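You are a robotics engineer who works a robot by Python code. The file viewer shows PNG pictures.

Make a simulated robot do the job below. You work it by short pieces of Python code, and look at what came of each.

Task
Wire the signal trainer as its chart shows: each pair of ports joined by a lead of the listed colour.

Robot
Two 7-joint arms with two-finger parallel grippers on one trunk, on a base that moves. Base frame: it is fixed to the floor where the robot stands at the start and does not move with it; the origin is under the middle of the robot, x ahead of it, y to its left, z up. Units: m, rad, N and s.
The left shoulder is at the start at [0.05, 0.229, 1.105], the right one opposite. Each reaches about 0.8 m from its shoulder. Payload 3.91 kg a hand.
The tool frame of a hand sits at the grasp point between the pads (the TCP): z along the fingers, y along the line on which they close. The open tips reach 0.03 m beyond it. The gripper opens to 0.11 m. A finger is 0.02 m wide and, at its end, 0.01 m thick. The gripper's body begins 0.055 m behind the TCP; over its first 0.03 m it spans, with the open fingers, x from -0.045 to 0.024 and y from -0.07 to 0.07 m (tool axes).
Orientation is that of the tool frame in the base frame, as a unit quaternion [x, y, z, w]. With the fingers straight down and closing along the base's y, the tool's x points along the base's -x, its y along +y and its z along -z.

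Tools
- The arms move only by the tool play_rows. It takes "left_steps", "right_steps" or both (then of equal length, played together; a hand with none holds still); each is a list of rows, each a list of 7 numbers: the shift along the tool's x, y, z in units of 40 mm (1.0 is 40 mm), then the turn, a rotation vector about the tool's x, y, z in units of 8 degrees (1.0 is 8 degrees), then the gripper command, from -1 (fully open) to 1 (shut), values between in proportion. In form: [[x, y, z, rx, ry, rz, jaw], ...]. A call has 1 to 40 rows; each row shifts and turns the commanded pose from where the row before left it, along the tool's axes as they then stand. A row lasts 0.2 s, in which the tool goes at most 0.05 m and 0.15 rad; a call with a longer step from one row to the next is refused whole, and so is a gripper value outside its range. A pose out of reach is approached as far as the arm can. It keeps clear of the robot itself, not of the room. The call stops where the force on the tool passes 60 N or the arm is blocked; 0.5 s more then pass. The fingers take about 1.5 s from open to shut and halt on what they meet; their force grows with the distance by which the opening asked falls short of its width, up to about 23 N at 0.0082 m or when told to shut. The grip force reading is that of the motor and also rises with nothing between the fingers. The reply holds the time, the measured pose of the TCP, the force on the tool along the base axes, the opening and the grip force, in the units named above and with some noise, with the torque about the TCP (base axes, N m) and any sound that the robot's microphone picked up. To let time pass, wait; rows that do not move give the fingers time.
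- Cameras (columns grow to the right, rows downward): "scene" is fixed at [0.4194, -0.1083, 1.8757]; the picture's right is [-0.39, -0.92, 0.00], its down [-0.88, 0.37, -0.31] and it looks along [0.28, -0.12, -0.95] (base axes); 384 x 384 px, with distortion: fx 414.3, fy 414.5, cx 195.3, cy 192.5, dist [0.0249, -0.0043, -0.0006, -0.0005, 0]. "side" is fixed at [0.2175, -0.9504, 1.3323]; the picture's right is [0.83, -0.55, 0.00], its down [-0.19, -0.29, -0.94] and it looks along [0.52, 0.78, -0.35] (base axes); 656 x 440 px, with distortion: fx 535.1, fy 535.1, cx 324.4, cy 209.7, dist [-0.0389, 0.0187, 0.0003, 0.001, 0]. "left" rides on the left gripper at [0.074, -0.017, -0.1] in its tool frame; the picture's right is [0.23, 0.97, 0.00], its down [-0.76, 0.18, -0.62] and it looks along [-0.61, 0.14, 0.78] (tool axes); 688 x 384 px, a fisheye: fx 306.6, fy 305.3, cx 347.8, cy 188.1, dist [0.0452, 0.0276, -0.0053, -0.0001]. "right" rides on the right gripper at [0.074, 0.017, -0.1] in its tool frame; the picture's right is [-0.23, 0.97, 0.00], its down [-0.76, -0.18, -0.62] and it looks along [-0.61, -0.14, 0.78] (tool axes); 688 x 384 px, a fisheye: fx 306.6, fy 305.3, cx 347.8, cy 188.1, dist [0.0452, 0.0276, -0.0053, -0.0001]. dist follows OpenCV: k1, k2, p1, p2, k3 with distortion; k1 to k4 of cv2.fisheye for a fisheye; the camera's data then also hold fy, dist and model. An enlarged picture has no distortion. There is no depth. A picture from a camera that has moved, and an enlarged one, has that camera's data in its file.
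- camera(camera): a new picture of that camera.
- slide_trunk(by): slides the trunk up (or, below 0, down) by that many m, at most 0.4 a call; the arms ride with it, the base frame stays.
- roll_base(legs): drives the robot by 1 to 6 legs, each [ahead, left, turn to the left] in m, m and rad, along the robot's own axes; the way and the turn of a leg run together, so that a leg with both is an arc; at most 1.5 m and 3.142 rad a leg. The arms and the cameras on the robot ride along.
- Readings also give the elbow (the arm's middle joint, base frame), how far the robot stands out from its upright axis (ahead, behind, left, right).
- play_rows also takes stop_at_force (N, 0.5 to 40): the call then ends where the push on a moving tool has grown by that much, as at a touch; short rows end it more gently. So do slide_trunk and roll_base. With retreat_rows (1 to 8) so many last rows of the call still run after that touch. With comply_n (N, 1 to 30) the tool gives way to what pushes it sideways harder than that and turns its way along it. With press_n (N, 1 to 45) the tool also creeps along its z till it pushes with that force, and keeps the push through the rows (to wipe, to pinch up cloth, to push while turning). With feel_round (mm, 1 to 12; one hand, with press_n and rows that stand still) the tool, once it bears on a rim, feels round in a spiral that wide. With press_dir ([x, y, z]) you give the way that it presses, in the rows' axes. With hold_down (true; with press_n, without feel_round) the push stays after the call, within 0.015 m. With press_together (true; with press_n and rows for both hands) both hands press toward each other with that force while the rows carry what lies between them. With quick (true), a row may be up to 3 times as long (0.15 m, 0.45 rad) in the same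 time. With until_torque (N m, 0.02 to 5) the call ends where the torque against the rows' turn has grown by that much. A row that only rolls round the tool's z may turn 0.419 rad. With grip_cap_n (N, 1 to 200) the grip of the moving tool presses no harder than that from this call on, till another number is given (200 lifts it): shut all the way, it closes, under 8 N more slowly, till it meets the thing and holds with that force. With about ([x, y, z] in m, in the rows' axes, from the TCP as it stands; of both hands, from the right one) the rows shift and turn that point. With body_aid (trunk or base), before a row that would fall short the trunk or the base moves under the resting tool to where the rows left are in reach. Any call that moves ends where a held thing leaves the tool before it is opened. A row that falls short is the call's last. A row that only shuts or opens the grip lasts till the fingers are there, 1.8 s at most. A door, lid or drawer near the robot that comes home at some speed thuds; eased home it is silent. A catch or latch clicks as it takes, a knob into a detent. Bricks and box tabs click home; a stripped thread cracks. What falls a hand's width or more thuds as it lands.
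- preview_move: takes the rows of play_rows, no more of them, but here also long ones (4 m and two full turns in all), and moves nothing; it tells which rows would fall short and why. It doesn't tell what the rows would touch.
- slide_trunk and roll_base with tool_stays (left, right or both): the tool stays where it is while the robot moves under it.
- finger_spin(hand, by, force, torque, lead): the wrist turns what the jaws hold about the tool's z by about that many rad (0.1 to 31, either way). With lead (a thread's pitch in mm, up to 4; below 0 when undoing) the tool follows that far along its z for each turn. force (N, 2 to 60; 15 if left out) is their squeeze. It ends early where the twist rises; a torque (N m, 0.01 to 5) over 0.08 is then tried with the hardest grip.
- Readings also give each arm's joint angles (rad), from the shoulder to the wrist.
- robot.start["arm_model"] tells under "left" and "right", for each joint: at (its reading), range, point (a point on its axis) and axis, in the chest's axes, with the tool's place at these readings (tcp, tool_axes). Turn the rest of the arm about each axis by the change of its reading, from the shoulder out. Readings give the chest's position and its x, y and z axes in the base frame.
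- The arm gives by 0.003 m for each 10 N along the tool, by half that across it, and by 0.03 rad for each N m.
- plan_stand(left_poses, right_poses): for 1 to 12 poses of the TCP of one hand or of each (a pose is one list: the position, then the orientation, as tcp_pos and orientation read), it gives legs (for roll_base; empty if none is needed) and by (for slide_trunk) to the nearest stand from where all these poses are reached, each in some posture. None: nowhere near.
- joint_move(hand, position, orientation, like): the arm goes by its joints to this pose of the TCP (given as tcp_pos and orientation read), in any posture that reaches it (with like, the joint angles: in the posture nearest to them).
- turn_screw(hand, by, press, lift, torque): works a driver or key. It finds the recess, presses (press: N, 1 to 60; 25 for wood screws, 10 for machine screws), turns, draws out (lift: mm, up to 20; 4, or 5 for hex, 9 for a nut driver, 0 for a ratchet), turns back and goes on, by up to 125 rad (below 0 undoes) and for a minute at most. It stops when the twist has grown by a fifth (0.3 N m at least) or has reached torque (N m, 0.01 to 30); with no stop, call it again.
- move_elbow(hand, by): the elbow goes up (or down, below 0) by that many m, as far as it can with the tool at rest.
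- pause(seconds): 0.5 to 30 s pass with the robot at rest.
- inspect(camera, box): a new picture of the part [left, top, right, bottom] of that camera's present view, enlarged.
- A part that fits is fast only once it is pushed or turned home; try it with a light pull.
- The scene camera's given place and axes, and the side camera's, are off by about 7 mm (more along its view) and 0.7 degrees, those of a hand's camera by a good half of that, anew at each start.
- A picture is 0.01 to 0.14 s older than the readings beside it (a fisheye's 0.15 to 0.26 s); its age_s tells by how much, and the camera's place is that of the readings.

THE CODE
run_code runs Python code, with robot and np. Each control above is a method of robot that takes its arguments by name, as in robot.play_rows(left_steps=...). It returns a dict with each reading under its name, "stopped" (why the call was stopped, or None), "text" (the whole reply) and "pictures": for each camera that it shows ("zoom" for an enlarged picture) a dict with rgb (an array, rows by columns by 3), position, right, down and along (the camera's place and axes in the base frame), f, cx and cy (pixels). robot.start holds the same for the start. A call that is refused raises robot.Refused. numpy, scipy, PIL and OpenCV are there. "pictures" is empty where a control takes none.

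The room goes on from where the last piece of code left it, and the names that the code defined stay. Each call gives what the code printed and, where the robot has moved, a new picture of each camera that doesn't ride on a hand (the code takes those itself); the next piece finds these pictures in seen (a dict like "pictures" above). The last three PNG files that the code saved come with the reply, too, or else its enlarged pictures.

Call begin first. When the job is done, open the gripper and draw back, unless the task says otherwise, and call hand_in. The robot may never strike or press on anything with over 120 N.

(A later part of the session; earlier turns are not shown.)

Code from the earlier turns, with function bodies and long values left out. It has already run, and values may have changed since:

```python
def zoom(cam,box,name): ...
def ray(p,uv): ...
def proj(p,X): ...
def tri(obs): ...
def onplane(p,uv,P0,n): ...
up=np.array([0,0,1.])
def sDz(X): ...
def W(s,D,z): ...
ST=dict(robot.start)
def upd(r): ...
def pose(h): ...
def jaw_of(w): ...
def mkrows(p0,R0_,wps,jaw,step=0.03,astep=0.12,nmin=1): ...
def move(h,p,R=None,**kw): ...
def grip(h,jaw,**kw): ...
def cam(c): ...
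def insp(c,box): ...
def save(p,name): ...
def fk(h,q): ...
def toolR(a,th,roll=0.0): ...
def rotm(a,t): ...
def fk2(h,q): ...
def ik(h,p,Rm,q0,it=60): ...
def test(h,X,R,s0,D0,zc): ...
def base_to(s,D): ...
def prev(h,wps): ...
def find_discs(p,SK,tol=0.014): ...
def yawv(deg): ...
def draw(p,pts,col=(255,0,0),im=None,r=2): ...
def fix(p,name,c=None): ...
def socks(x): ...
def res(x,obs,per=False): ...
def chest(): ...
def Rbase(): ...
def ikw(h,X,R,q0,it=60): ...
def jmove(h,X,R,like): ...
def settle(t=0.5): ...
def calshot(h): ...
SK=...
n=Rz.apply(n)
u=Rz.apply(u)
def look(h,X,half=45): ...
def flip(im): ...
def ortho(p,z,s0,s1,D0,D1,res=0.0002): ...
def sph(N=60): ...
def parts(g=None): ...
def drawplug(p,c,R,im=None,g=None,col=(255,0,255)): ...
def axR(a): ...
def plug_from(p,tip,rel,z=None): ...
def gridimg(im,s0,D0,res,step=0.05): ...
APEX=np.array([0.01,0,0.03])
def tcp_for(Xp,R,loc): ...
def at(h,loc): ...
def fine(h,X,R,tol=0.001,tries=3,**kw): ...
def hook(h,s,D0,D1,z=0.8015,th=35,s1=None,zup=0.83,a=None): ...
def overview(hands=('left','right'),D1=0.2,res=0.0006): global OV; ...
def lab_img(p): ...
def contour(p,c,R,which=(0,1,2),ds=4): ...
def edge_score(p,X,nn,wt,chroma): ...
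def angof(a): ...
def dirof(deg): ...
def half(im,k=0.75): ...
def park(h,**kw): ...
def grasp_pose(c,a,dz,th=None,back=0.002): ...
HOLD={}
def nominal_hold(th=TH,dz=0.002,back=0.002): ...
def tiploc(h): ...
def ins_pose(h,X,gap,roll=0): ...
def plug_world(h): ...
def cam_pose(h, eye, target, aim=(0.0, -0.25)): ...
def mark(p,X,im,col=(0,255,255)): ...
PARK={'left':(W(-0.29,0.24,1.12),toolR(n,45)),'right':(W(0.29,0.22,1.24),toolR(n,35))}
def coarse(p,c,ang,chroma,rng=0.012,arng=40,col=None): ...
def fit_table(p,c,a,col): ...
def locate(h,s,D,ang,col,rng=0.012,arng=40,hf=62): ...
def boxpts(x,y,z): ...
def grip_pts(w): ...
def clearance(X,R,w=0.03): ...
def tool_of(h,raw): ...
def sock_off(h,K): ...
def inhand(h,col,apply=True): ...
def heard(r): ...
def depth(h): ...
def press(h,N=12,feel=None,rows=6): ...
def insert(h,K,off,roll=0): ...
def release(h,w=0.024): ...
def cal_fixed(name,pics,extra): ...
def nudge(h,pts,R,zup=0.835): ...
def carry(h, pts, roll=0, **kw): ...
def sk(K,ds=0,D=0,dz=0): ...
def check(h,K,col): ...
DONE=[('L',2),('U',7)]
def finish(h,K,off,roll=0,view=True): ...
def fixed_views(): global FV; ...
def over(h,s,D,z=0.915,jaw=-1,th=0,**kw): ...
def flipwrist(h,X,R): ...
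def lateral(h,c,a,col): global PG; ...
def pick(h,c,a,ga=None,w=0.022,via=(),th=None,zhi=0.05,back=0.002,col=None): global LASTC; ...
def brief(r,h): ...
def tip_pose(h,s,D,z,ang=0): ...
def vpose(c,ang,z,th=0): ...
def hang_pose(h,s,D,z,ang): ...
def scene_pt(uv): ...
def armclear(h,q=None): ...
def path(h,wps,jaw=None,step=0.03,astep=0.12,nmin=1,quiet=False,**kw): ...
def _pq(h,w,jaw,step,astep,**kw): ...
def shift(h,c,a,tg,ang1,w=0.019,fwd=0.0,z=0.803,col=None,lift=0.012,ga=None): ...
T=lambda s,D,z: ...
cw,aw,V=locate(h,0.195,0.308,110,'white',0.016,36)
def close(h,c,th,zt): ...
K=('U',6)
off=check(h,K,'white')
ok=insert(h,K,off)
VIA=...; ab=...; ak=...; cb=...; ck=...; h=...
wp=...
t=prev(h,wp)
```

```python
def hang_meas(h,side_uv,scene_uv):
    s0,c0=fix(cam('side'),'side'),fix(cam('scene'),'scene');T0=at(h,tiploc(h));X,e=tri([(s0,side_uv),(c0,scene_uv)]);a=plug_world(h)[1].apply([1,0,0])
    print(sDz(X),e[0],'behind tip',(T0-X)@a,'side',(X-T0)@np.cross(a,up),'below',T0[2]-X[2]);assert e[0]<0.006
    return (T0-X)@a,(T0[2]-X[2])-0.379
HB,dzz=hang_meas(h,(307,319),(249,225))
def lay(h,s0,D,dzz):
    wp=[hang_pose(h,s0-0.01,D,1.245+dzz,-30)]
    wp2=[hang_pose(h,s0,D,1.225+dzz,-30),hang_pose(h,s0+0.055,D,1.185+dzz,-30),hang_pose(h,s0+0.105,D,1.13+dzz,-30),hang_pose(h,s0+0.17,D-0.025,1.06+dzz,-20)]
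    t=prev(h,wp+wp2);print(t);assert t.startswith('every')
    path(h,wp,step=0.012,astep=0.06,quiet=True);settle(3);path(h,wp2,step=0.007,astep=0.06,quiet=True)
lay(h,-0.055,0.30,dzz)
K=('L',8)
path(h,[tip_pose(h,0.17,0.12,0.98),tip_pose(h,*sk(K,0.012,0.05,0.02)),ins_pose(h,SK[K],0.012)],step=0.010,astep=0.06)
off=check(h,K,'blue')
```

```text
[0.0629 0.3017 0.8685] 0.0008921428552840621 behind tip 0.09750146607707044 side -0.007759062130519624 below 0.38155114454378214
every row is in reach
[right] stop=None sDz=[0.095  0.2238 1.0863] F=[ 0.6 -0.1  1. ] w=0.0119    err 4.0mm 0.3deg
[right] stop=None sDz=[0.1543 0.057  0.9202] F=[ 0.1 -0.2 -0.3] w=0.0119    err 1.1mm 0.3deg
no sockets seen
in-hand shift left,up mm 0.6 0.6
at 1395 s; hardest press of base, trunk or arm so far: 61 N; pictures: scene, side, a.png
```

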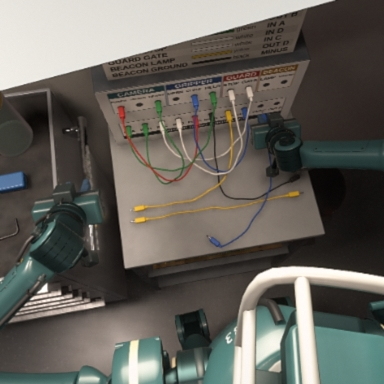

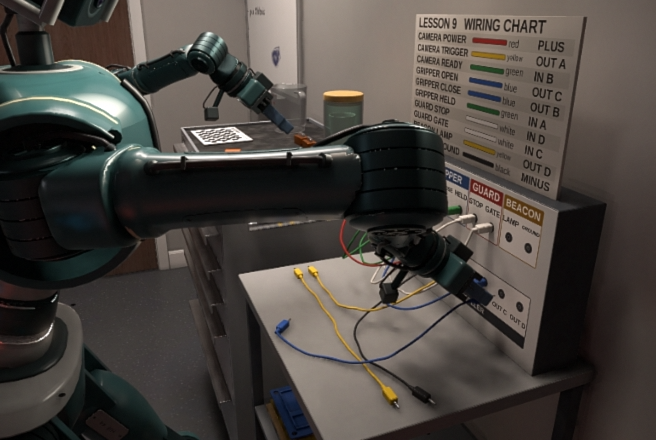

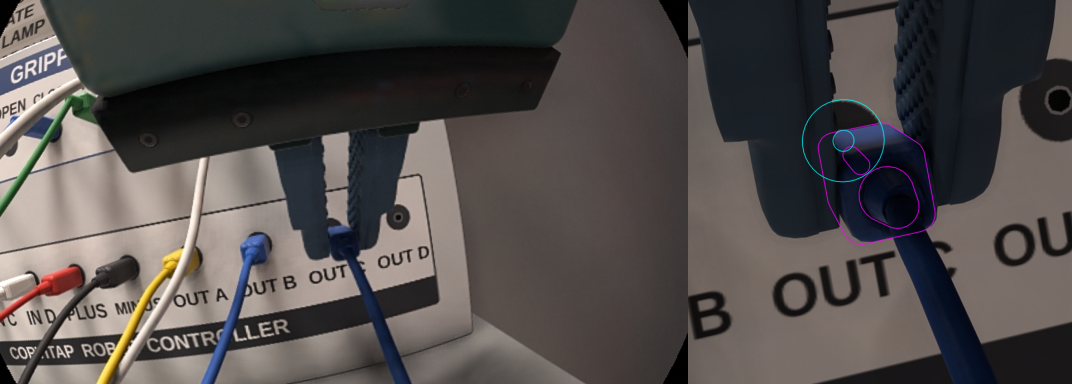

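```python
ok=finish(h,K,off,view=False)
if ok:
    q=scene_pt((215,241));print(q)
    path(h,[(W(0.1,0.28,1.06),toolR(n,25)),(W(q[0]+0.02,q[1]+0.01,0.92),toolR(dirof(-10),0))],jaw=-1,quiet=True);print(ST['right_joint angles'])
    cb,ab,V=locate(h,q[0],q[1],-55,'blue',0.010,28)
    save(flip(half(drawplug(V,cb,axR(ab)),.5)),'a.png')
    VIA=[(W(q[0]+0.02,q[1]+0.01,0.92),toolR(dirof(-35),28))]
    print(prev(h,VIA+[grasp_pose(cb,ab,0.05,38),grasp_pose(cb,ab,-0.005,38)]))
```

```text
[right] stop=None sDz=[0.155  0.0479 0.9224] F=[-0.6  0.4 -0.2] w=0.0119    err 3.2mm 0.4deg
 aim err s,z [-1.7 -0.6]
[right] stop=stopped in row 8 (right hand): the force on the tool changed b sDz=[0.1525 0.0396 0.9203] F=[ 1.2 -0.3 -0.6] w=0.0119    err 10.5mm 0.2deg
 press 12 stopped in row 6 (right hand): it sank and bears again, or is held from two sides; the com tip [ 0.154  -0.0126  0.8982] F [-3.5  0.3  1.4] ['heard: snap']
 press 13  tip [ 0.1535 -0.0137  0.8977] F [-13.2   0.5   3.4] []
 sank 8.2 mm, snap True
 press 1  tip [ 0.1537 -0.0138  0.8979] F [-2.2  1.   2. ] []
 pull test: moved 0.1 mm True
[-0.0232  0.316   0.808 ]
[right] stop=None sDz=[-0.0001  0.326   0.9177] F=[ 0.2 -0.2  0.1] w=0.1101    err 3.9mm 0.3deg
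[1.745, 0.164, -1.936, 1.932, -1.524, 1.203, -1.599]
blue plug at [-0.0261  0.3152  0.8065] angle -41.6 score 0.35 0.47
every row is in reach
at 1418 s; hardest press of base, trunk or arm so far: 61 N; pictures: scene, side, a.png
```

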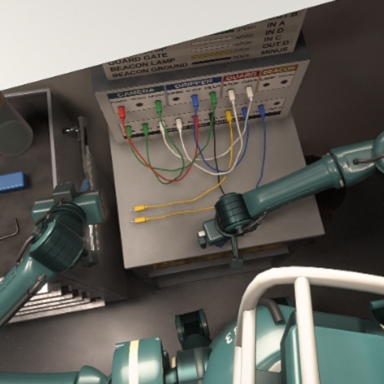

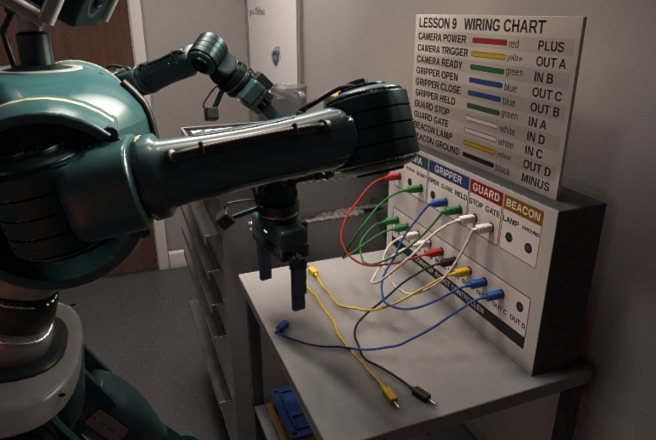

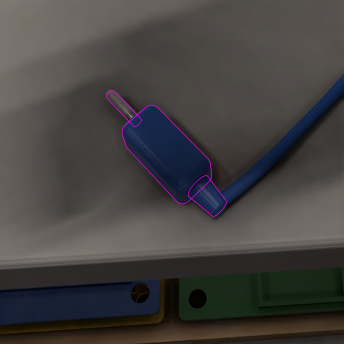

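```python
pick(h,cb,ab,w=0.026,via=VIA,zhi=0.05,col='blue',th=38,back=0.004);print(ST['right_joint angles'])
K=('U',3)
r=path(h,[tip_pose(h,-0.03,0.25,0.92,-25),tip_pose(h,-0.05,0.15,1.02,0),tip_pose(h,*sk(K,0,0.06,0.01)),ins_pose(h,SK[K],0.012)],step=0.013,astep=0.08,quiet=True,stop_at_force=4)
print(ST[h+'_wrist_force'],ST['right_joint angles'])
off=check(h,K,'blue')
```

```text
[right] stop=None sDz=[-0.0205  0.3271  0.8807] F=[-0.1 -0.1  0.2] w=0.0265    err 4.3mm 0.3deg
pre-grasp: left 0.2 up -0.2 score 0.36
[right] stop=stopped in row 12 (right hand): the force on the tool changed  sDz=[-0.0161  0.3256  0.83  ] F=[-0.6  0.1  1.4] w=0.0262    err 5.3mm 0.5deg
touch [-0.0234  0.3177  0.8002] off [ 0.5952 -0.3648]
held: width 0.012 rise 0.1 back 3.4
[1.597, 0.227, -2.192, 2.217, -2.723, 1.052, -1.407]
[right] stop=None sDz=[-0.0693  0.0528  1.0219] F=[ 0.3 -0.1 -0.7] w=0.012    err 3.9mm 0.4deg
[0.3, -0.1, -0.7] [1.742, -0.108, -1.826, 1.098, -1.937, 1.192, -1.813]
socket offset s,z mm [ 0.9 -0.1] from 1 of 1
in-hand shift left,up mm -0.3 -1.1
at 1445 s; hardest press of base, trunk or arm so far: 61 N; pictures: scene, side, a.png
```

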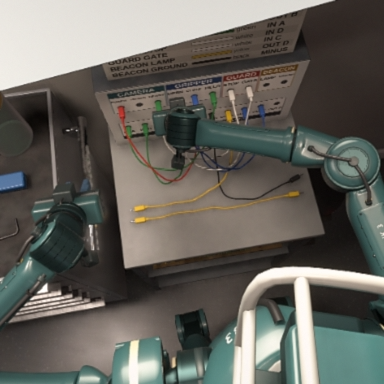

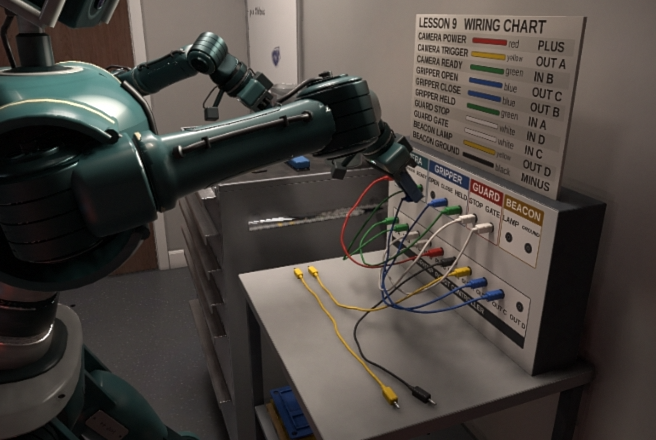

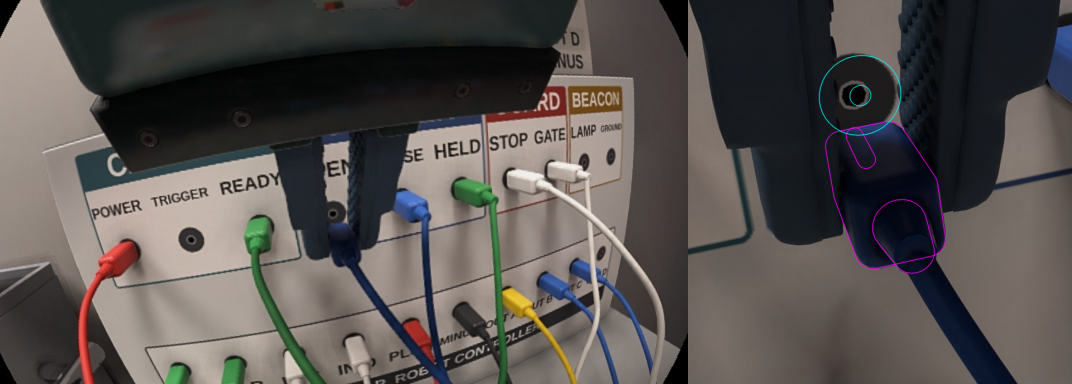

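```python
ok=insert(h,K,np.zeros(3))
if ok:
    DONE.append(K);release(h);move(h,W(0.42,0.22,1.28),toolR(n,30),quiet=True);settle();fixed_views()
    path(h,[(W(0.26,0.27,1.08),toolR(n,15)),(W(0.21,0.265,0.92),toolR(n,0))],jaw=-1,quiet=True)
    cy,ay,V=locate(h,0.207,0.226,90,'yellow',0.006,12)
    save(flip(cam(h)['rgb'][:240,100:688]),'a.png')
```

```text
aim err s,z [-0.1 -0.7]
[right] stop=stopped in row 10 (right hand): the force on the tool changed  sDz=[-0.0664  0.0336  1.0236] F=[1.4 2.5 1.7] w=0.012    err 8.1mm 0.3deg
 press 12  tip [-0.0666 -0.0136  0.9987] F [-8.1  2.   0.3] []
 press 13  tip [-0.0666 -0.0137  0.9986] F [-15.1   2.7   0.2] []
 press 17  tip [-0.0662 -0.0155  0.9996] F [-15.4   1.7   1.2] []
 sank 7.5 mm, snap False
 press 1  tip [-0.0661 -0.0155  0.9997] F [-0.2  2.5  0.9] []
at 1471 s; hardest press of base, trunk or arm so far: 61 N; pictures: scene, side
```

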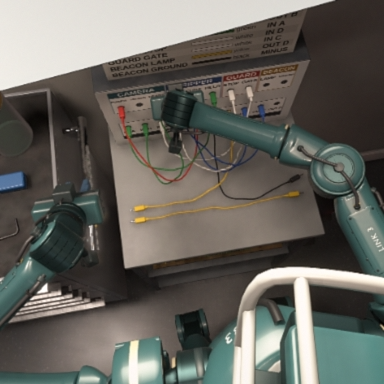

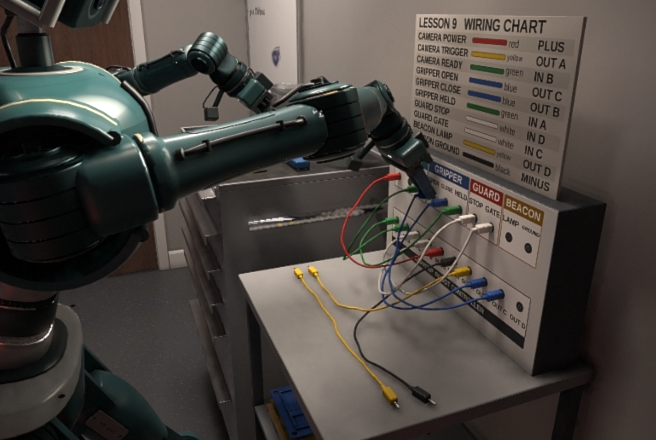

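```python
Va=look('side',SK[K]-0.015*n,28)
p,R=pose(h);grip(h,jaw_of(0.021));move(h,p-0.0045*n,R,step=0.002,quiet=True);settle()
print('moved',sDz(pose(h)[0])-sDz(p));Vb=look('side',SK[K]-0.015*n,28)
grip(h,jaw_of(0.015));grip(h,1);print(ST[h+'_width'],ST[h+'_wrist_force']);d0=depth(h)
r=press(h,14,rows=9);snap=bool(heard(r))
if not snap: r=press(h,18,rows=8);snap=bool(heard(r))
print('went',(depth(h)-d0)*1000,snap);press(h,1,rows=6);settle()
Vc=look('side',SK[K]-0.015*n,28)
save(np.hstack([half(v['rgb'],.55) for v in(Va,Vb,Vc)]),'a.png')
```

```text
moved [-0.0018  0.004  -0.0002]
0.0116 [-1.6, -2.8, -0.2]
 press 14  tip [-0.0667 -0.0136  1.    ] F [-13.6  -4.4  -0.9] ['heard: snap']
went 2.132370350847448 True
 press 1  tip [-0.0665 -0.0137  1.0002] F [-0.5 -2.7 -0.4] []
at 1479 s; hardest press of base, trunk or arm so far: 61 N; pictures: scene, side, a.png
```

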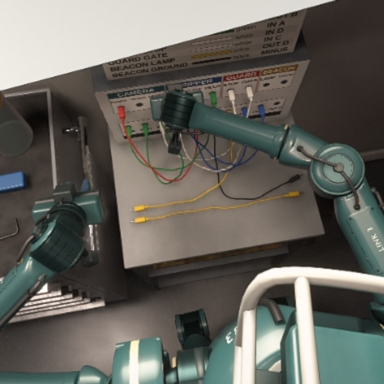

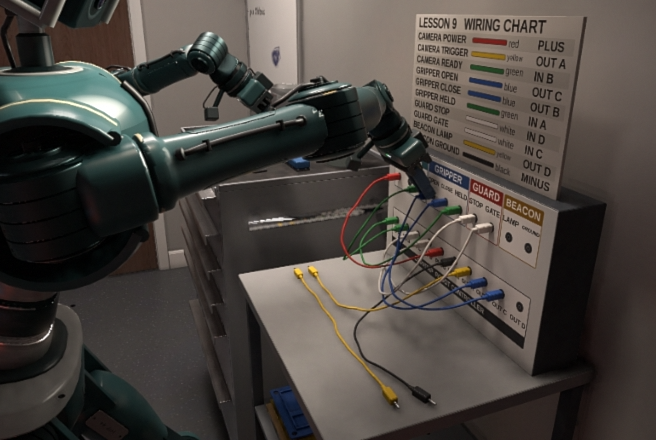

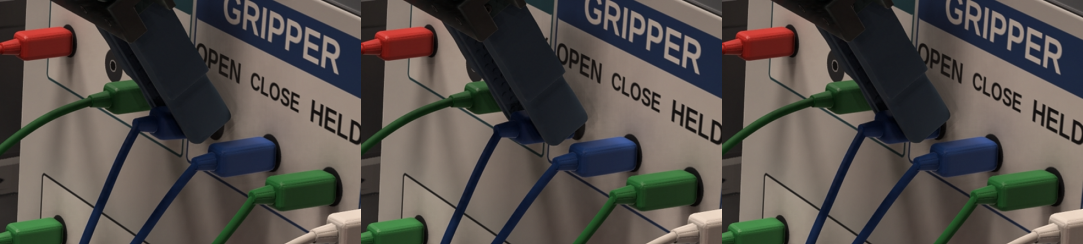

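```python
DONE.append(K);release(h);move(h,W(0.42,0.22,1.28),toolR(n,30),quiet=True);settle();fixed_views()
path(h,[(W(0.26,0.27,1.08),toolR(n,15)),(W(0.19,0.265,0.92),toolR(n,0))],jaw=-1,quiet=True)
cy,ay,V=locate(h,0.207,0.226,90,'yellow',0.006,12)
save(flip(cam(h)['rgb'][:240,100:688]),'a.png')
```

```text
pull test: moved 0.1 mm True
yellow plug at [0.2083 0.2229 0.8065] angle 90.4 score 0.39 0.62
at 1495 s; hardest press of base, trunk or arm so far: 61 N; pictures: scene, side, fv.png, a.png
```

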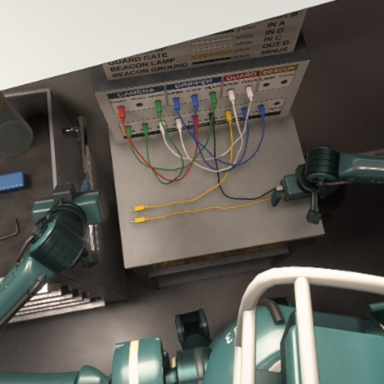

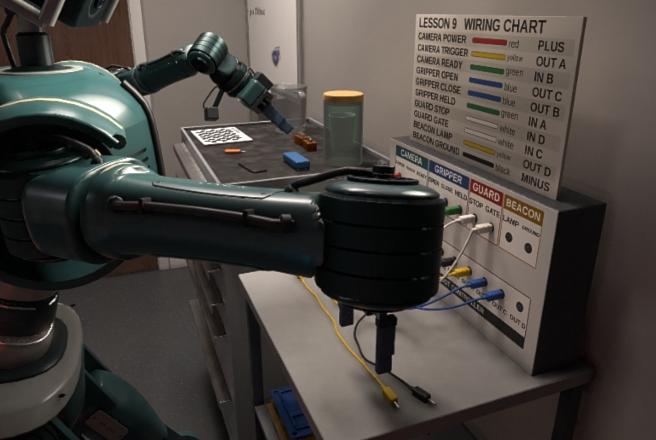

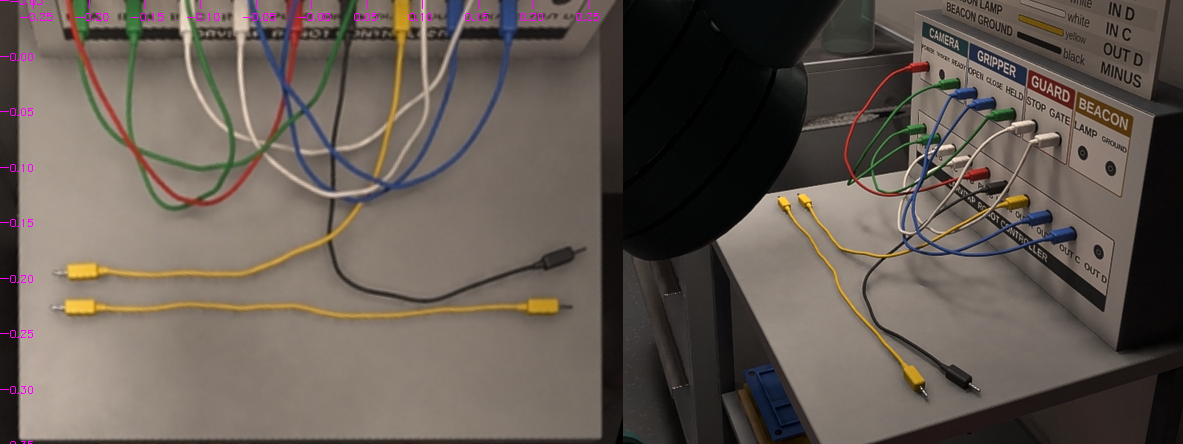

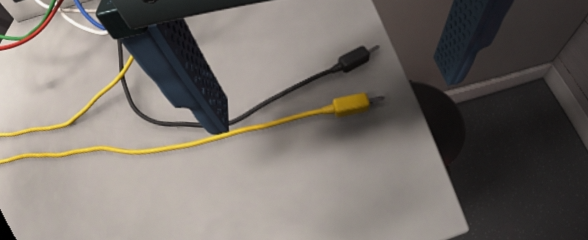

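```python
cy=cy-0.002*n
VIA=[(W(0.21,0.25,0.91),toolR(dirof(55),30))]
pick(h,cy,ay,ga=77,w=0.027,via=VIA,zhi=0.05,col='yellow',back=0.003);print(ST['right_joint angles'])
wp=[tip_pose(h,0.24,0.25,0.92,65),tip_pose(h,0.19,0.23,1.05,35),tip_pose(h,0.11,0.22,1.17,0),tip_pose(h,0.05,0.22,1.25,-25)]
t=prev(h,wp);print(t)
if t.startswith('every'):
    r=path(h,wp,step=0.012,astep=0.06,stop_at_force=4);settle(3)
save(np.zeros((4,4,3),np.uint8),'a.png')
```

```text
pre-grasp: left -2.0 up -0.5 score 0.45
[right] stop=stopped in row 12 (right hand): the force on the tool changed  sDz=[0.1896 0.2313 0.8273] F=[-0.7  0.3  0.3] w=0.0272    err 5.4mm 0.5deg
touch [0.2056 0.2276 0.8003] off [-0.1064 -0.2367]
held: width 0.0121 rise -0.2 back 4.0
[1.534, 0.222, -2.133, 1.674, -1.923, 1.843, -0.269]
every row is in reach
[right] stop=None sDz=[0.0692 0.264  1.2721] F=[-0.5  0.3 -0.2] w=0.0121    err 1.6mm 0.3deg
at 1535 s; hardest press of base, trunk or arm so far: 61 N; pictures: scene, side
```

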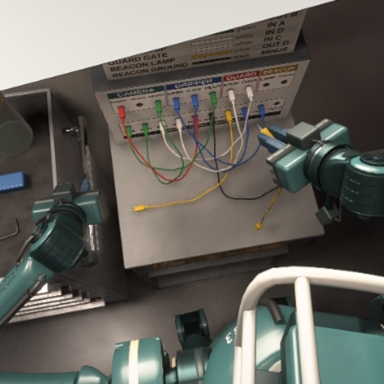

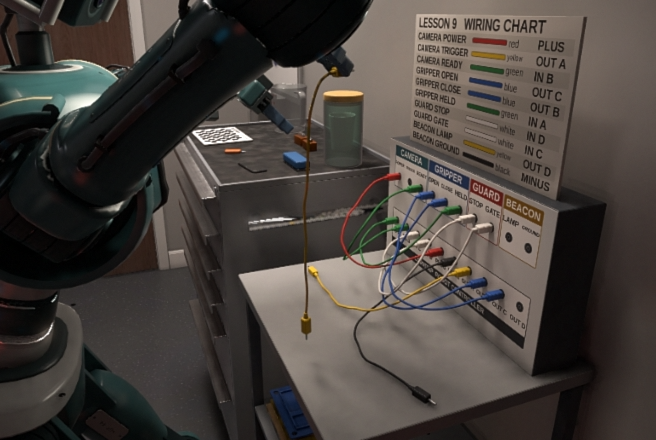

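```python
HB,dzz=hang_meas(h,(306,325),(258,226))
lay(h,-0.02,0.29,dzz)
K=('L',9)
path(h,[tip_pose(h,0.20,0.12,0.98),tip_pose(h,*sk(K,0.005,0.05,0.02)),ins_pose(h,SK[K],0.012)],step=0.010,astep=0.06)
off=check(h,K,'yellow')
```

```text
[0.0834 0.3095 0.8717] 3.852083954678023e-05 behind tip 0.0944807767996006 side -0.006643286417937218 below 0.37925874742828625
every row is in reach
[right] stop=None sDz=[-0.0514  0.2509  1.2638] F=[ 0.1  0.3 -1.2] w=0.0121    err 3.3mm 0.3deg
[right] stop=None sDz=[0.1974 0.061  0.9225] F=[ 0.2 -0.9 -0.3] w=0.0121    err 2.0mm 0.2deg
no sockets seen
in-hand shift left,up mm 0.1 0.4
at 1556 s; hardest press of base, trunk or arm so far: 61 N; pictures: scene, side, a.png
```

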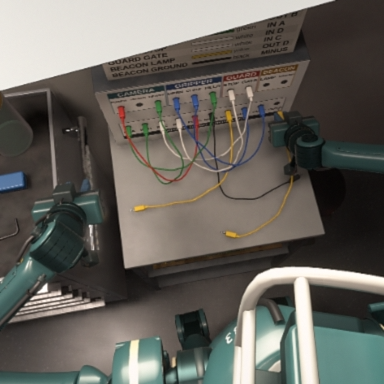

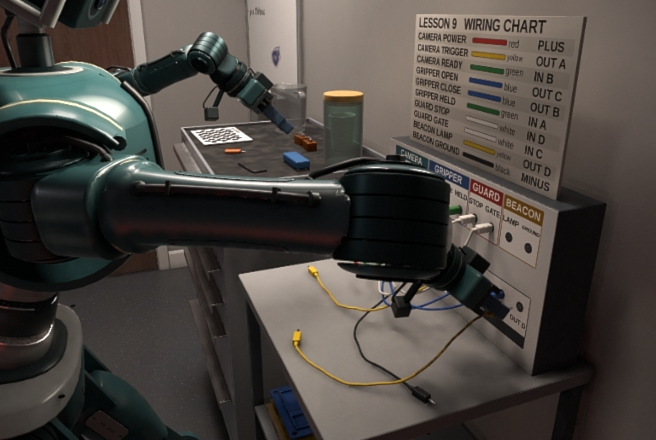

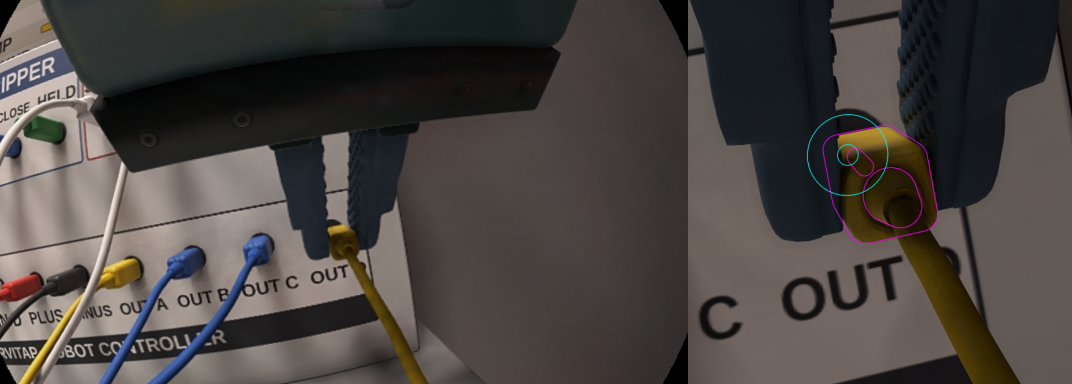

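```python
PARK['right']=(W(0.42,0.22,1.28),toolR(n,30))
ok=finish(h,K,0.0009*up)
```

```text
aim err s,z [-0.3 -0.2]
[right] stop=stopped in row 9 (right hand): the force on the tool changed b sDz=[0.1972 0.0403 0.9215] F=[ 2.7 -0.9 -1.6] w=0.0121    err 8.3mm 0.4deg
 press 12 stopped in row 6 (right hand): it sank and bears again, or is held from two sides; the com tip [ 0.1987 -0.0122  0.8992] F [-1.6 -0.2  1.7] ['heard: snap']
 press 13  tip [ 0.197  -0.0145  0.9004] F [-11.5  -0.4   2.9] []
 sank 7.0 mm, snap True
 press 1  tip [ 0.1968 -0.0145  0.9004] F [-1.5 -0.3  2.5] []
 pull test: moved -0.1 mm True
at 1582 s; hardest press of base, trunk or arm so far: 61 N; pictures: scene, side, fv.png
```

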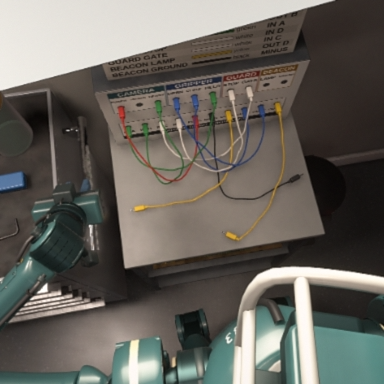

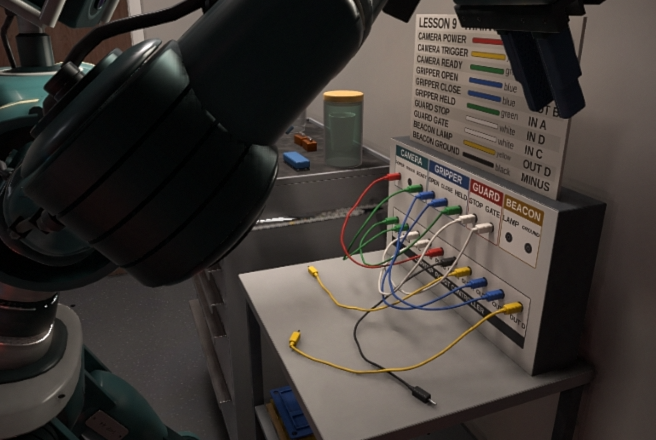

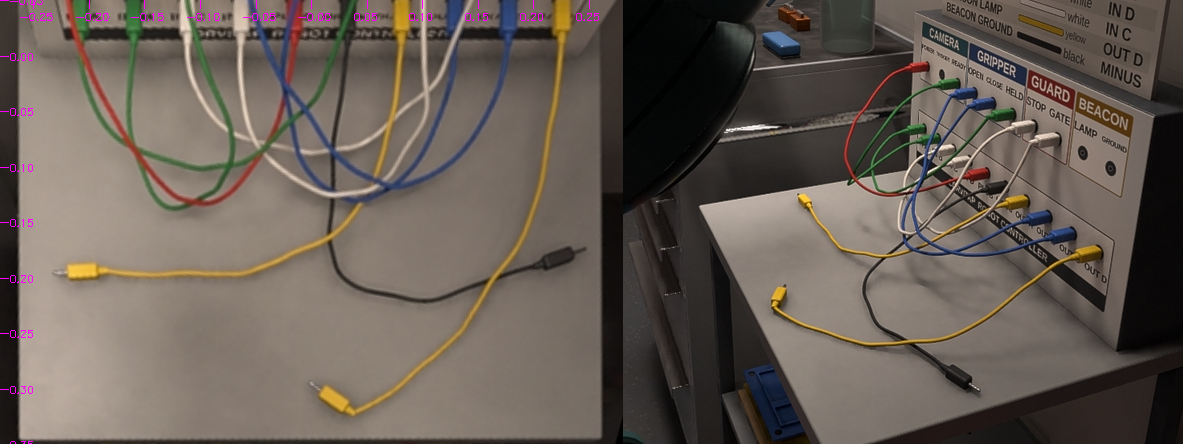

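```python
path(h,[(W(0.15,0.28,1.08),toolR(n,25)),(W(0.04,0.32,0.92),toolR(dirof(-10),0))],jaw=-1,quiet=True)
cy,ay,V=locate(h,0.02,0.308,-52,'yellow',0.010,24)
save(flip(half(drawplug(V,cy,axR(ay)),.4)),'b.png')
VIA=[(W(0.04,0.32,0.92),toolR(dirof(-35),28))]
t=prev(h,VIA+[grasp_pose(cy,ay,0.05,38),grasp_pose(cy,ay,-0.005,38)]);print(t);assert t.startswith('every')
pick(h,cy,ay,w=0.026,via=VIA,zhi=0.05,col='yellow',th=38,back=0.006);print(ST['right_joint angles'])
K=('U',8)
r=path(h,[tip_pose(h,0.04,0.25,0.92,-25),tip_pose(h,0.13,0.16,1.02,0),tip_pose(h,*sk(K,0,0.06,0.01)),ins_pose(h,SK[K],0.012)],step=0.013,astep=0.08,quiet=True,stop_at_force=4)
print(ST[h+'_wrist_force'],ST['right_joint angles'])
off=check(h,K,'yellow')
```

```text
yellow plug at [0.0196 0.3088 0.8065] angle -55.1 score 0.39 0.56
every row is in reach
pre-grasp: left 1.2 up 0.5 score 0.48
[right] stop=stopped in row 13 (right hand): the force on the tool changed  sDz=[0.0319 0.3199 0.8299] F=[-0.6  0.6  0.7] w=0.0258    err 5.2mm 0.2deg
touch [0.0232 0.3137 0.8001] off [-0.3049  0.723 ]
held: width 0.0117 rise 0.0 back 5.7
[1.419, 0.602, -2.021, 2.269, -2.655, 0.862, -2.023]
[right] stop=None sDz=[0.1533 0.0544 1.0205] F=[ 0.   0.3 -0.4] w=0.0117    err 3.1mm 0.4deg
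[0.0, 0.3, -0.4] [1.632, 0.583, -1.639, 1.623, -2.115, 1.22, -1.997]
no sockets seen
in-hand shift left,up mm 0.3 0.1
at 1616 s; hardest press of base, trunk or arm so far: 61 N; pictures: scene, side, b.png, a.png
```

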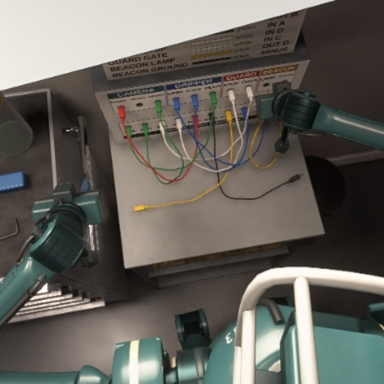

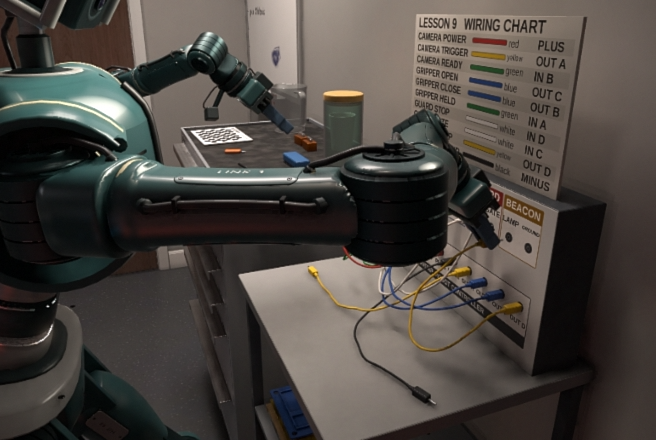

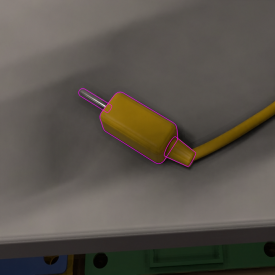

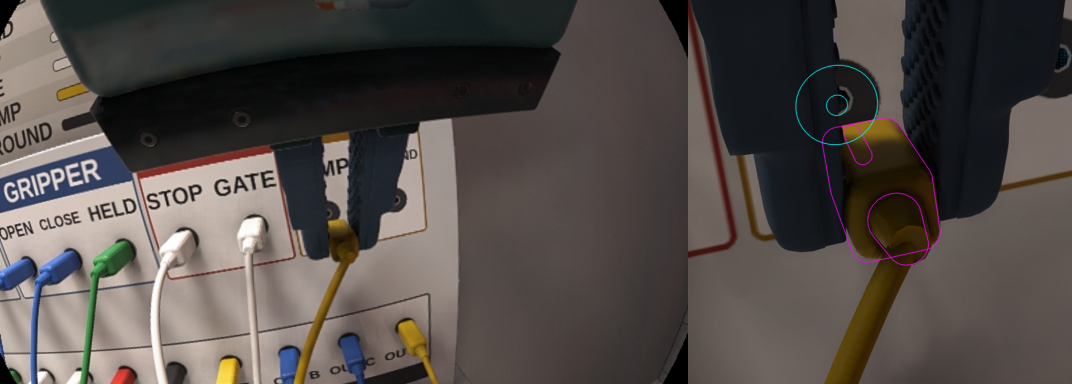

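```python
ok=finish(h,K,0.0009*up+0.0003*u)
```

```text
aim err s,z [ 0.7 -0. ]
[right] stop=stopped in row 6 (right hand): the force on the tool changed b sDz=[0.1527 0.0417 1.0247] F=[-1.7 -2.2 -0.9] w=0.0117    err 14.0mm 0.2deg
 press 12 stopped in row 6 (right hand): it sank and bears again, or is held from two sides; the com tip [ 0.1521 -0.0146  0.9993] F [-2.8 -0.1  1.1] ['heard: snap']
 press 13  tip [ 0.1522 -0.0147  0.9993] F [-13.2  -0.8   1.7] []
 sank 12.6 mm, snap True
 press 1  tip [ 0.1522 -0.0147  0.9994] F [ 0.9 -0.7  2.1] []
 pull test: moved -0.1 mm True
[right] stop=None sDz=[0.4185 0.2207 1.2759] F=[ 0.3  0.4 -0.1] w=0.024    err 4.4mm 0.2deg
at 1639 s; hardest press of base, trunk or arm so far: 61 N; pictures: scene, side, fv.png
```

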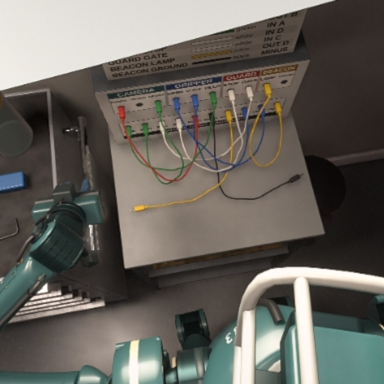

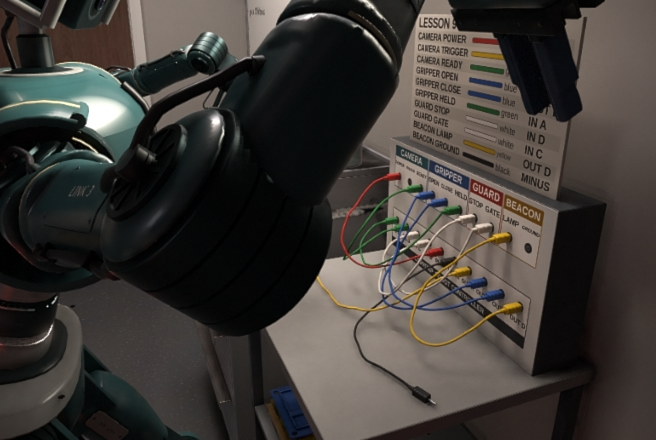

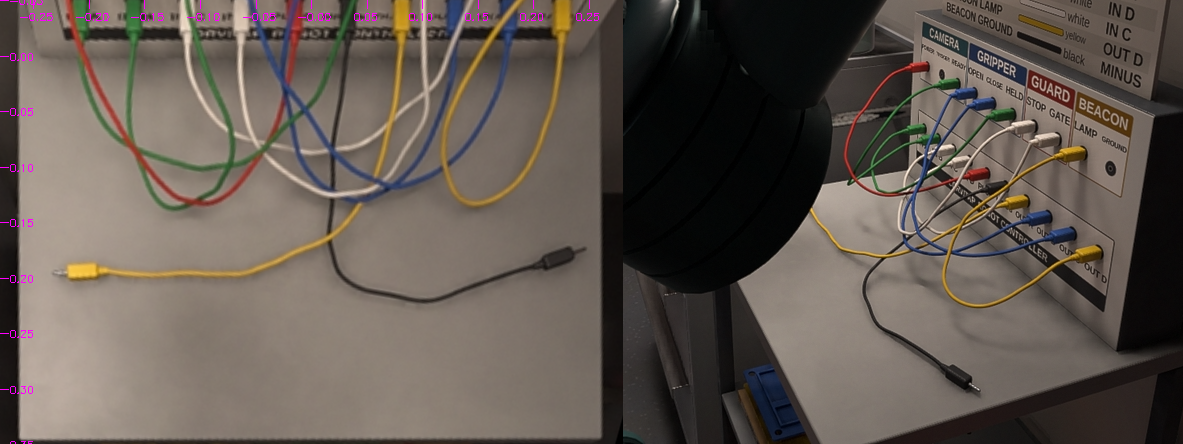

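```python
h='left'
path(h,[(W(-0.23,0.26,1.02),toolR(n,15)),(W(-0.21,0.24,0.93),toolR(dirof(-10),0))],jaw=-1,quiet=True);print(ST['left_joint angles'],armclear(h))
cy,ay,V=locate(h,-0.205,0.194,-90,'yellow',0.007,16)
t=prev(h,[vpose(cy,-90,0.88),vpose(cy,-90,0.803),vpose(W(-0.175,0.265,0),-70,0.803)]);print(t);assert t.startswith('every')
move(h,*vpose(cy-0.03*n,-88,0.885),jaw=jaw_of(0.026),quiet=True)
shift(h,cy,ay,W(-0.175,0.265,0),-72,w=0.026,z=0.8035,col='yellow')
path(h,[(W(-0.175,0.29,0.92),toolR(dirof(-30),0))],jaw=-1,quiet=True)
cy,ay,V=locate(h,-0.175,0.265,-80,'yellow',0.012,36)
save(flip(half(drawplug(V,cy,axR(ay)),.4)),'a.png')
ga=min(-60,angof(ay)+20);VIA=[(W(-0.17,0.28,0.92),toolR(dirof(ga+10),25))]
print(ga,prev(h,VIA+[grasp_pose(cy,dirof(ga),0.05,38),grasp_pose(cy,dirof(ga),-0.005,38)]))
```

```text
[1.133, 0.927, -1.189, 1.984, 1.342, -1.698, 1.175] 0.07710580598658755
yellow plug at [-0.2068  0.1955  0.8065] angle -93.5 score 0.40 0.61
every row is in reach
elbow raised [-0.4334  0.3883  1.1325] 0.095
pre-grasp: left 1.2 up -1.5 score 0.49
grip at [-0.208   0.1983  0.8034]
[left] stop=stopped in row 7 (left hand): the force on the tool changed by sDz=[-0.1749  0.2656  0.8336] F=[-0.5  0.3  0.2] w=0.0122    err 2.3mm 0.2deg
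yellow plug at [-0.1754  0.2663  0.8065] angle -86.8 score 0.41 0.63
-66.76024163362506 every row is in reach
at 1666 s; hardest press of base, trunk or arm so far: 61 N; pictures: scene, side, a.png
```

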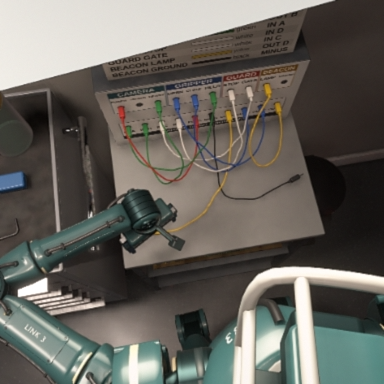

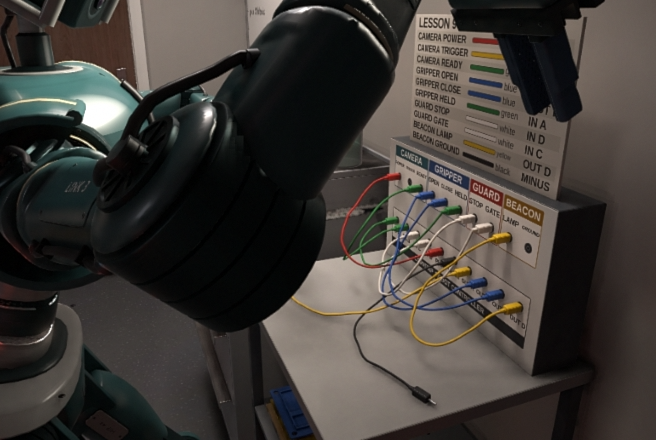

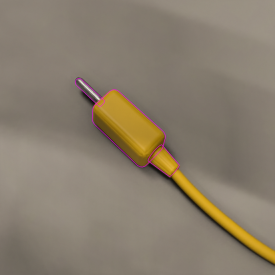

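```python
pick(h,cy,ay,ga=ga,w=0.03,via=VIA,zhi=0.05,col='yellow',th=38,back=0.006);print(ST['left_joint angles'],armclear(h))
settle();F0=np.array(ST[h+'_wrist_force'])
K=('U',1)
r=path(h,[tip_pose(h,-0.15,0.23,0.89,-50),tip_pose(h,-0.13,0.16,0.99,-15),tip_pose(h,*sk(K,0.005,0.07,0.015)),ins_pose(h,SK[K],0.012)],step=0.010,astep=0.07,quiet=True,stop_at_force=3)
settle(1);print(F0,ST[h+'_wrist_force'],armclear(h))
off=check(h,K,'yellow')
```

```text
[left] stop=None sDz=[-0.1572  0.2738  0.8818] F=[0.8 0.2 0.1] w=0.0305    err 3.7mm 0.1deg
pre-grasp: left 0.8 up -0.8 score 0.49
[left] stop=stopped in row 12 (left hand): the force on the tool changed b sDz=[-0.16    0.2738  0.8293] F=[-0.5  0.3 -0.3] w=0.0305    err 4.5mm 0.2deg
touch [-0.1697  0.2697  0.7995] off [-0.2831 -0.1148]
held: width 0.012 rise 1.0 back 5.1
[1.417, 0.476, -1.918, 2.007, 1.031, -1.883, 2.784] 0.09408563753932554
[ 0.3  0.  -0.4] [-0.7, 0.5, -0.1] 0.1241788767423146
no sockets seen
in-hand shift left,up mm -0.8 0.9
at 1698 s; hardest press of base, trunk or arm so far: 61 N; pictures: scene, side, a.png
```

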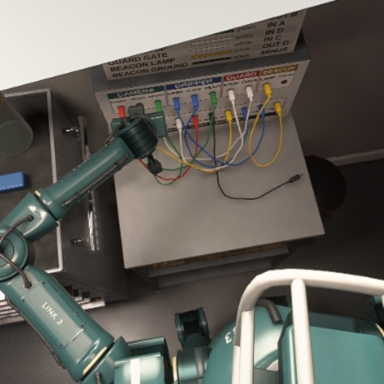

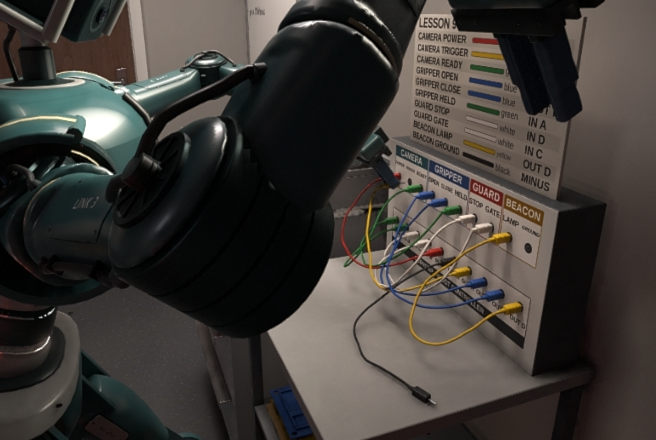

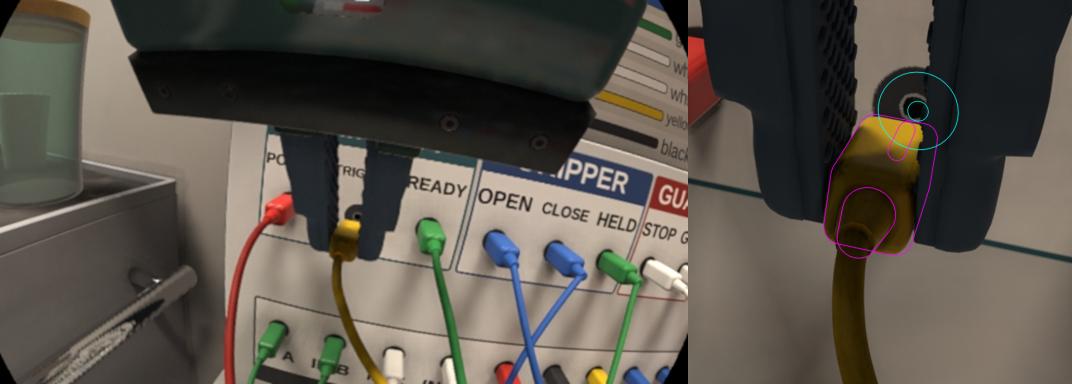

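```python
ok=finish(h,K,0.0005*up-0.0008*u,view=False)
if ok:
    park(h);h='right'
    path(h,[(W(0.27,0.26,1.08),toolR(n,15)),(W(0.24,0.24,0.93),toolR(dirof(10),0))],jaw=-1,quiet=True)
    ck,ak,V=locate(h,0.222,0.182,72,'black',0.007,16)
    move(h,*vpose(ck-0.03*n+0.02*u,80,0.885),jaw=jaw_of(0.026),quiet=True)
    shift(h,ck,ak,W(0.215,0.245,0),72,w=0.028,z=0.8035,col='black',ga=angof(ak)+12)
    path(h,[(W(0.215,0.27,0.92),toolR(dirof(30),0))],jaw=-1,quiet=True)
    ck,ak,V=locate(h,0.215,0.245,80,'black',0.012,36)
    save(flip(half(drawplug(V,ck,axR(ak)),.4)),'a.png')
```

```text
aim err s,z [-0.4 -0.3]
[left] stop=stopped in row 6 (left hand): the force on the tool changed by sDz=[-0.1544  0.0398  1.0236] F=[ 0.2 -1.3 -3.2] w=0.012    err 12.6mm 0.3deg
 press 12  tip [-0.1548 -0.0095  0.9983] F [-6.5  3.8 -5.7] []
 press 13  tip [-0.1547 -0.0096  0.9983] F [-11.3   4.9  -5.8] []
 press 17  tip [-0.154  -0.0112  0.9986] F [-15.    6.8  -6.3] ['heard: snap']
 sank 7.9 mm, snap True
 press 1  tip [-0.1548 -0.0118  0.9995] F [ 0.3  2.2 -7.4] []
 pull test: moved -0.0 mm True
[left] stop=None sDz=[-0.2911  0.2364  1.119 ] F=[-0.1 -0.9 -0.3] w=0.0239    err 3.9mm 0.2deg
[right] stop=None sDz=[0.2417 0.2373 0.9267] F=[-0.3 -1.2  0. ] w=0.11    err 4.6mm 0.1deg
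black plug at [0.2217 0.1833 0.8065] angle 72.7 score 0.30 0.38
[right] stop=None sDz=[0.2414 0.2111 0.918 ] F=[ 0.4 -0.6 -0.1] w=0.0255    err 3.7mm 0.6deg
pre-grasp: left 1.8 up -0.2 score 0.31
grip at [0.2215 0.1834 0.8054]
[right] stop=stopped in row 8 (right hand): the force on the tool changed b sDz=[0.2155 0.2443 0.8348] F=[-0.4 -0.3  0.9] w=0.0118    err 1.6mm 0.3deg
black plug at [0.2174 0.2437 0.8065] angle 76.7 score 0.32 0.33
at 1759 s; hardest press of base, trunk or arm so far: 61 N; pictures: scene, side, a.png
```

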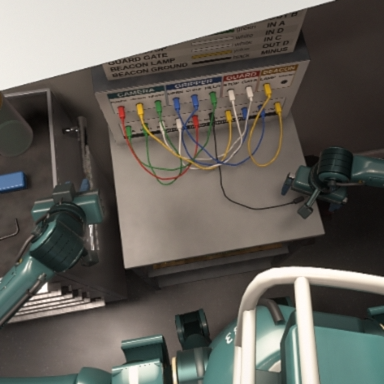

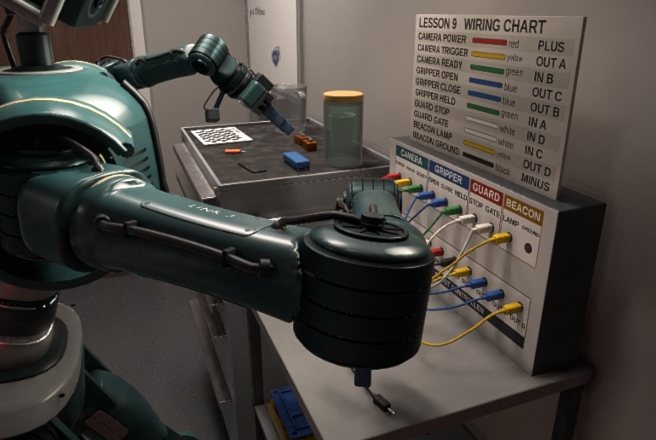

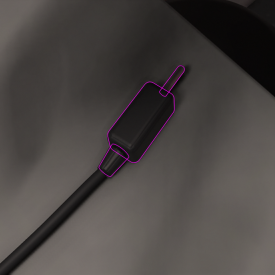

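```python
VIA=[(W(0.21,0.26,0.91),toolR(dirof(55),25))]
t=prev(h,VIA+[grasp_pose(ck,dirof(70),0.05,42),grasp_pose(ck,dirof(70),-0.005,42)]);print(t);assert t.startswith('every')
pick(h,ck,ak,ga=70,w=0.026,via=VIA,zhi=0.05,col='black',th=42,back=0.005);print(ST['right_joint angles'])
settle();F0=np.array(ST[h+'_wrist_force'])
K=('U',9)
r=path(h,[tip_pose(h,0.21,0.22,0.90,55),tip_pose(h,0.17,0.16,1.0,20),tip_pose(h,*sk(K,-0.005,0.07,0.015)),ins_pose(h,SK[K],0.012)],step=0.010,astep=0.07,quiet=True,stop_at_force=3)
settle(1);print(F0,ST[h+'_wrist_force'])
off=check(h,K,'black')
```

```text
every row is in reach
[right] stop=None sDz=[0.2014 0.2481 0.8473] F=[ 0.2 -1.  -0.5] w=0.026    err 3.2mm 0.1deg
pre-grasp: left 0.2 up 0.2 score 0.32
[right] stop=None sDz=[0.1981 0.2492 0.8501] F=[0.6 0.  0.2] w=0.026    err 3.4mm 0.6deg
[right] stop=stopped in row 12 (right hand): the force on the tool changed  sDz=[0.2012 0.2491 0.8295] F=[-1.  -0.1  0.5] w=0.0261    err 5.5mm 0.3deg
touch [0.213  0.2448 0.8005] off [ 0.2777 -0.3533]
held: width 0.0116 rise 0.0 back 4.6
[1.504, 0.394, -2.042, 1.876, -2.054, 1.805, -0.349]
[-0.4 -1.  -0.2] [0.3, -0.5, 0.4]
no sockets seen
in-hand shift left,up mm 0.4 0.7
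at 1792 s; hardest press of base, trunk or arm so far: 61 N; pictures: scene, side, a.png
```

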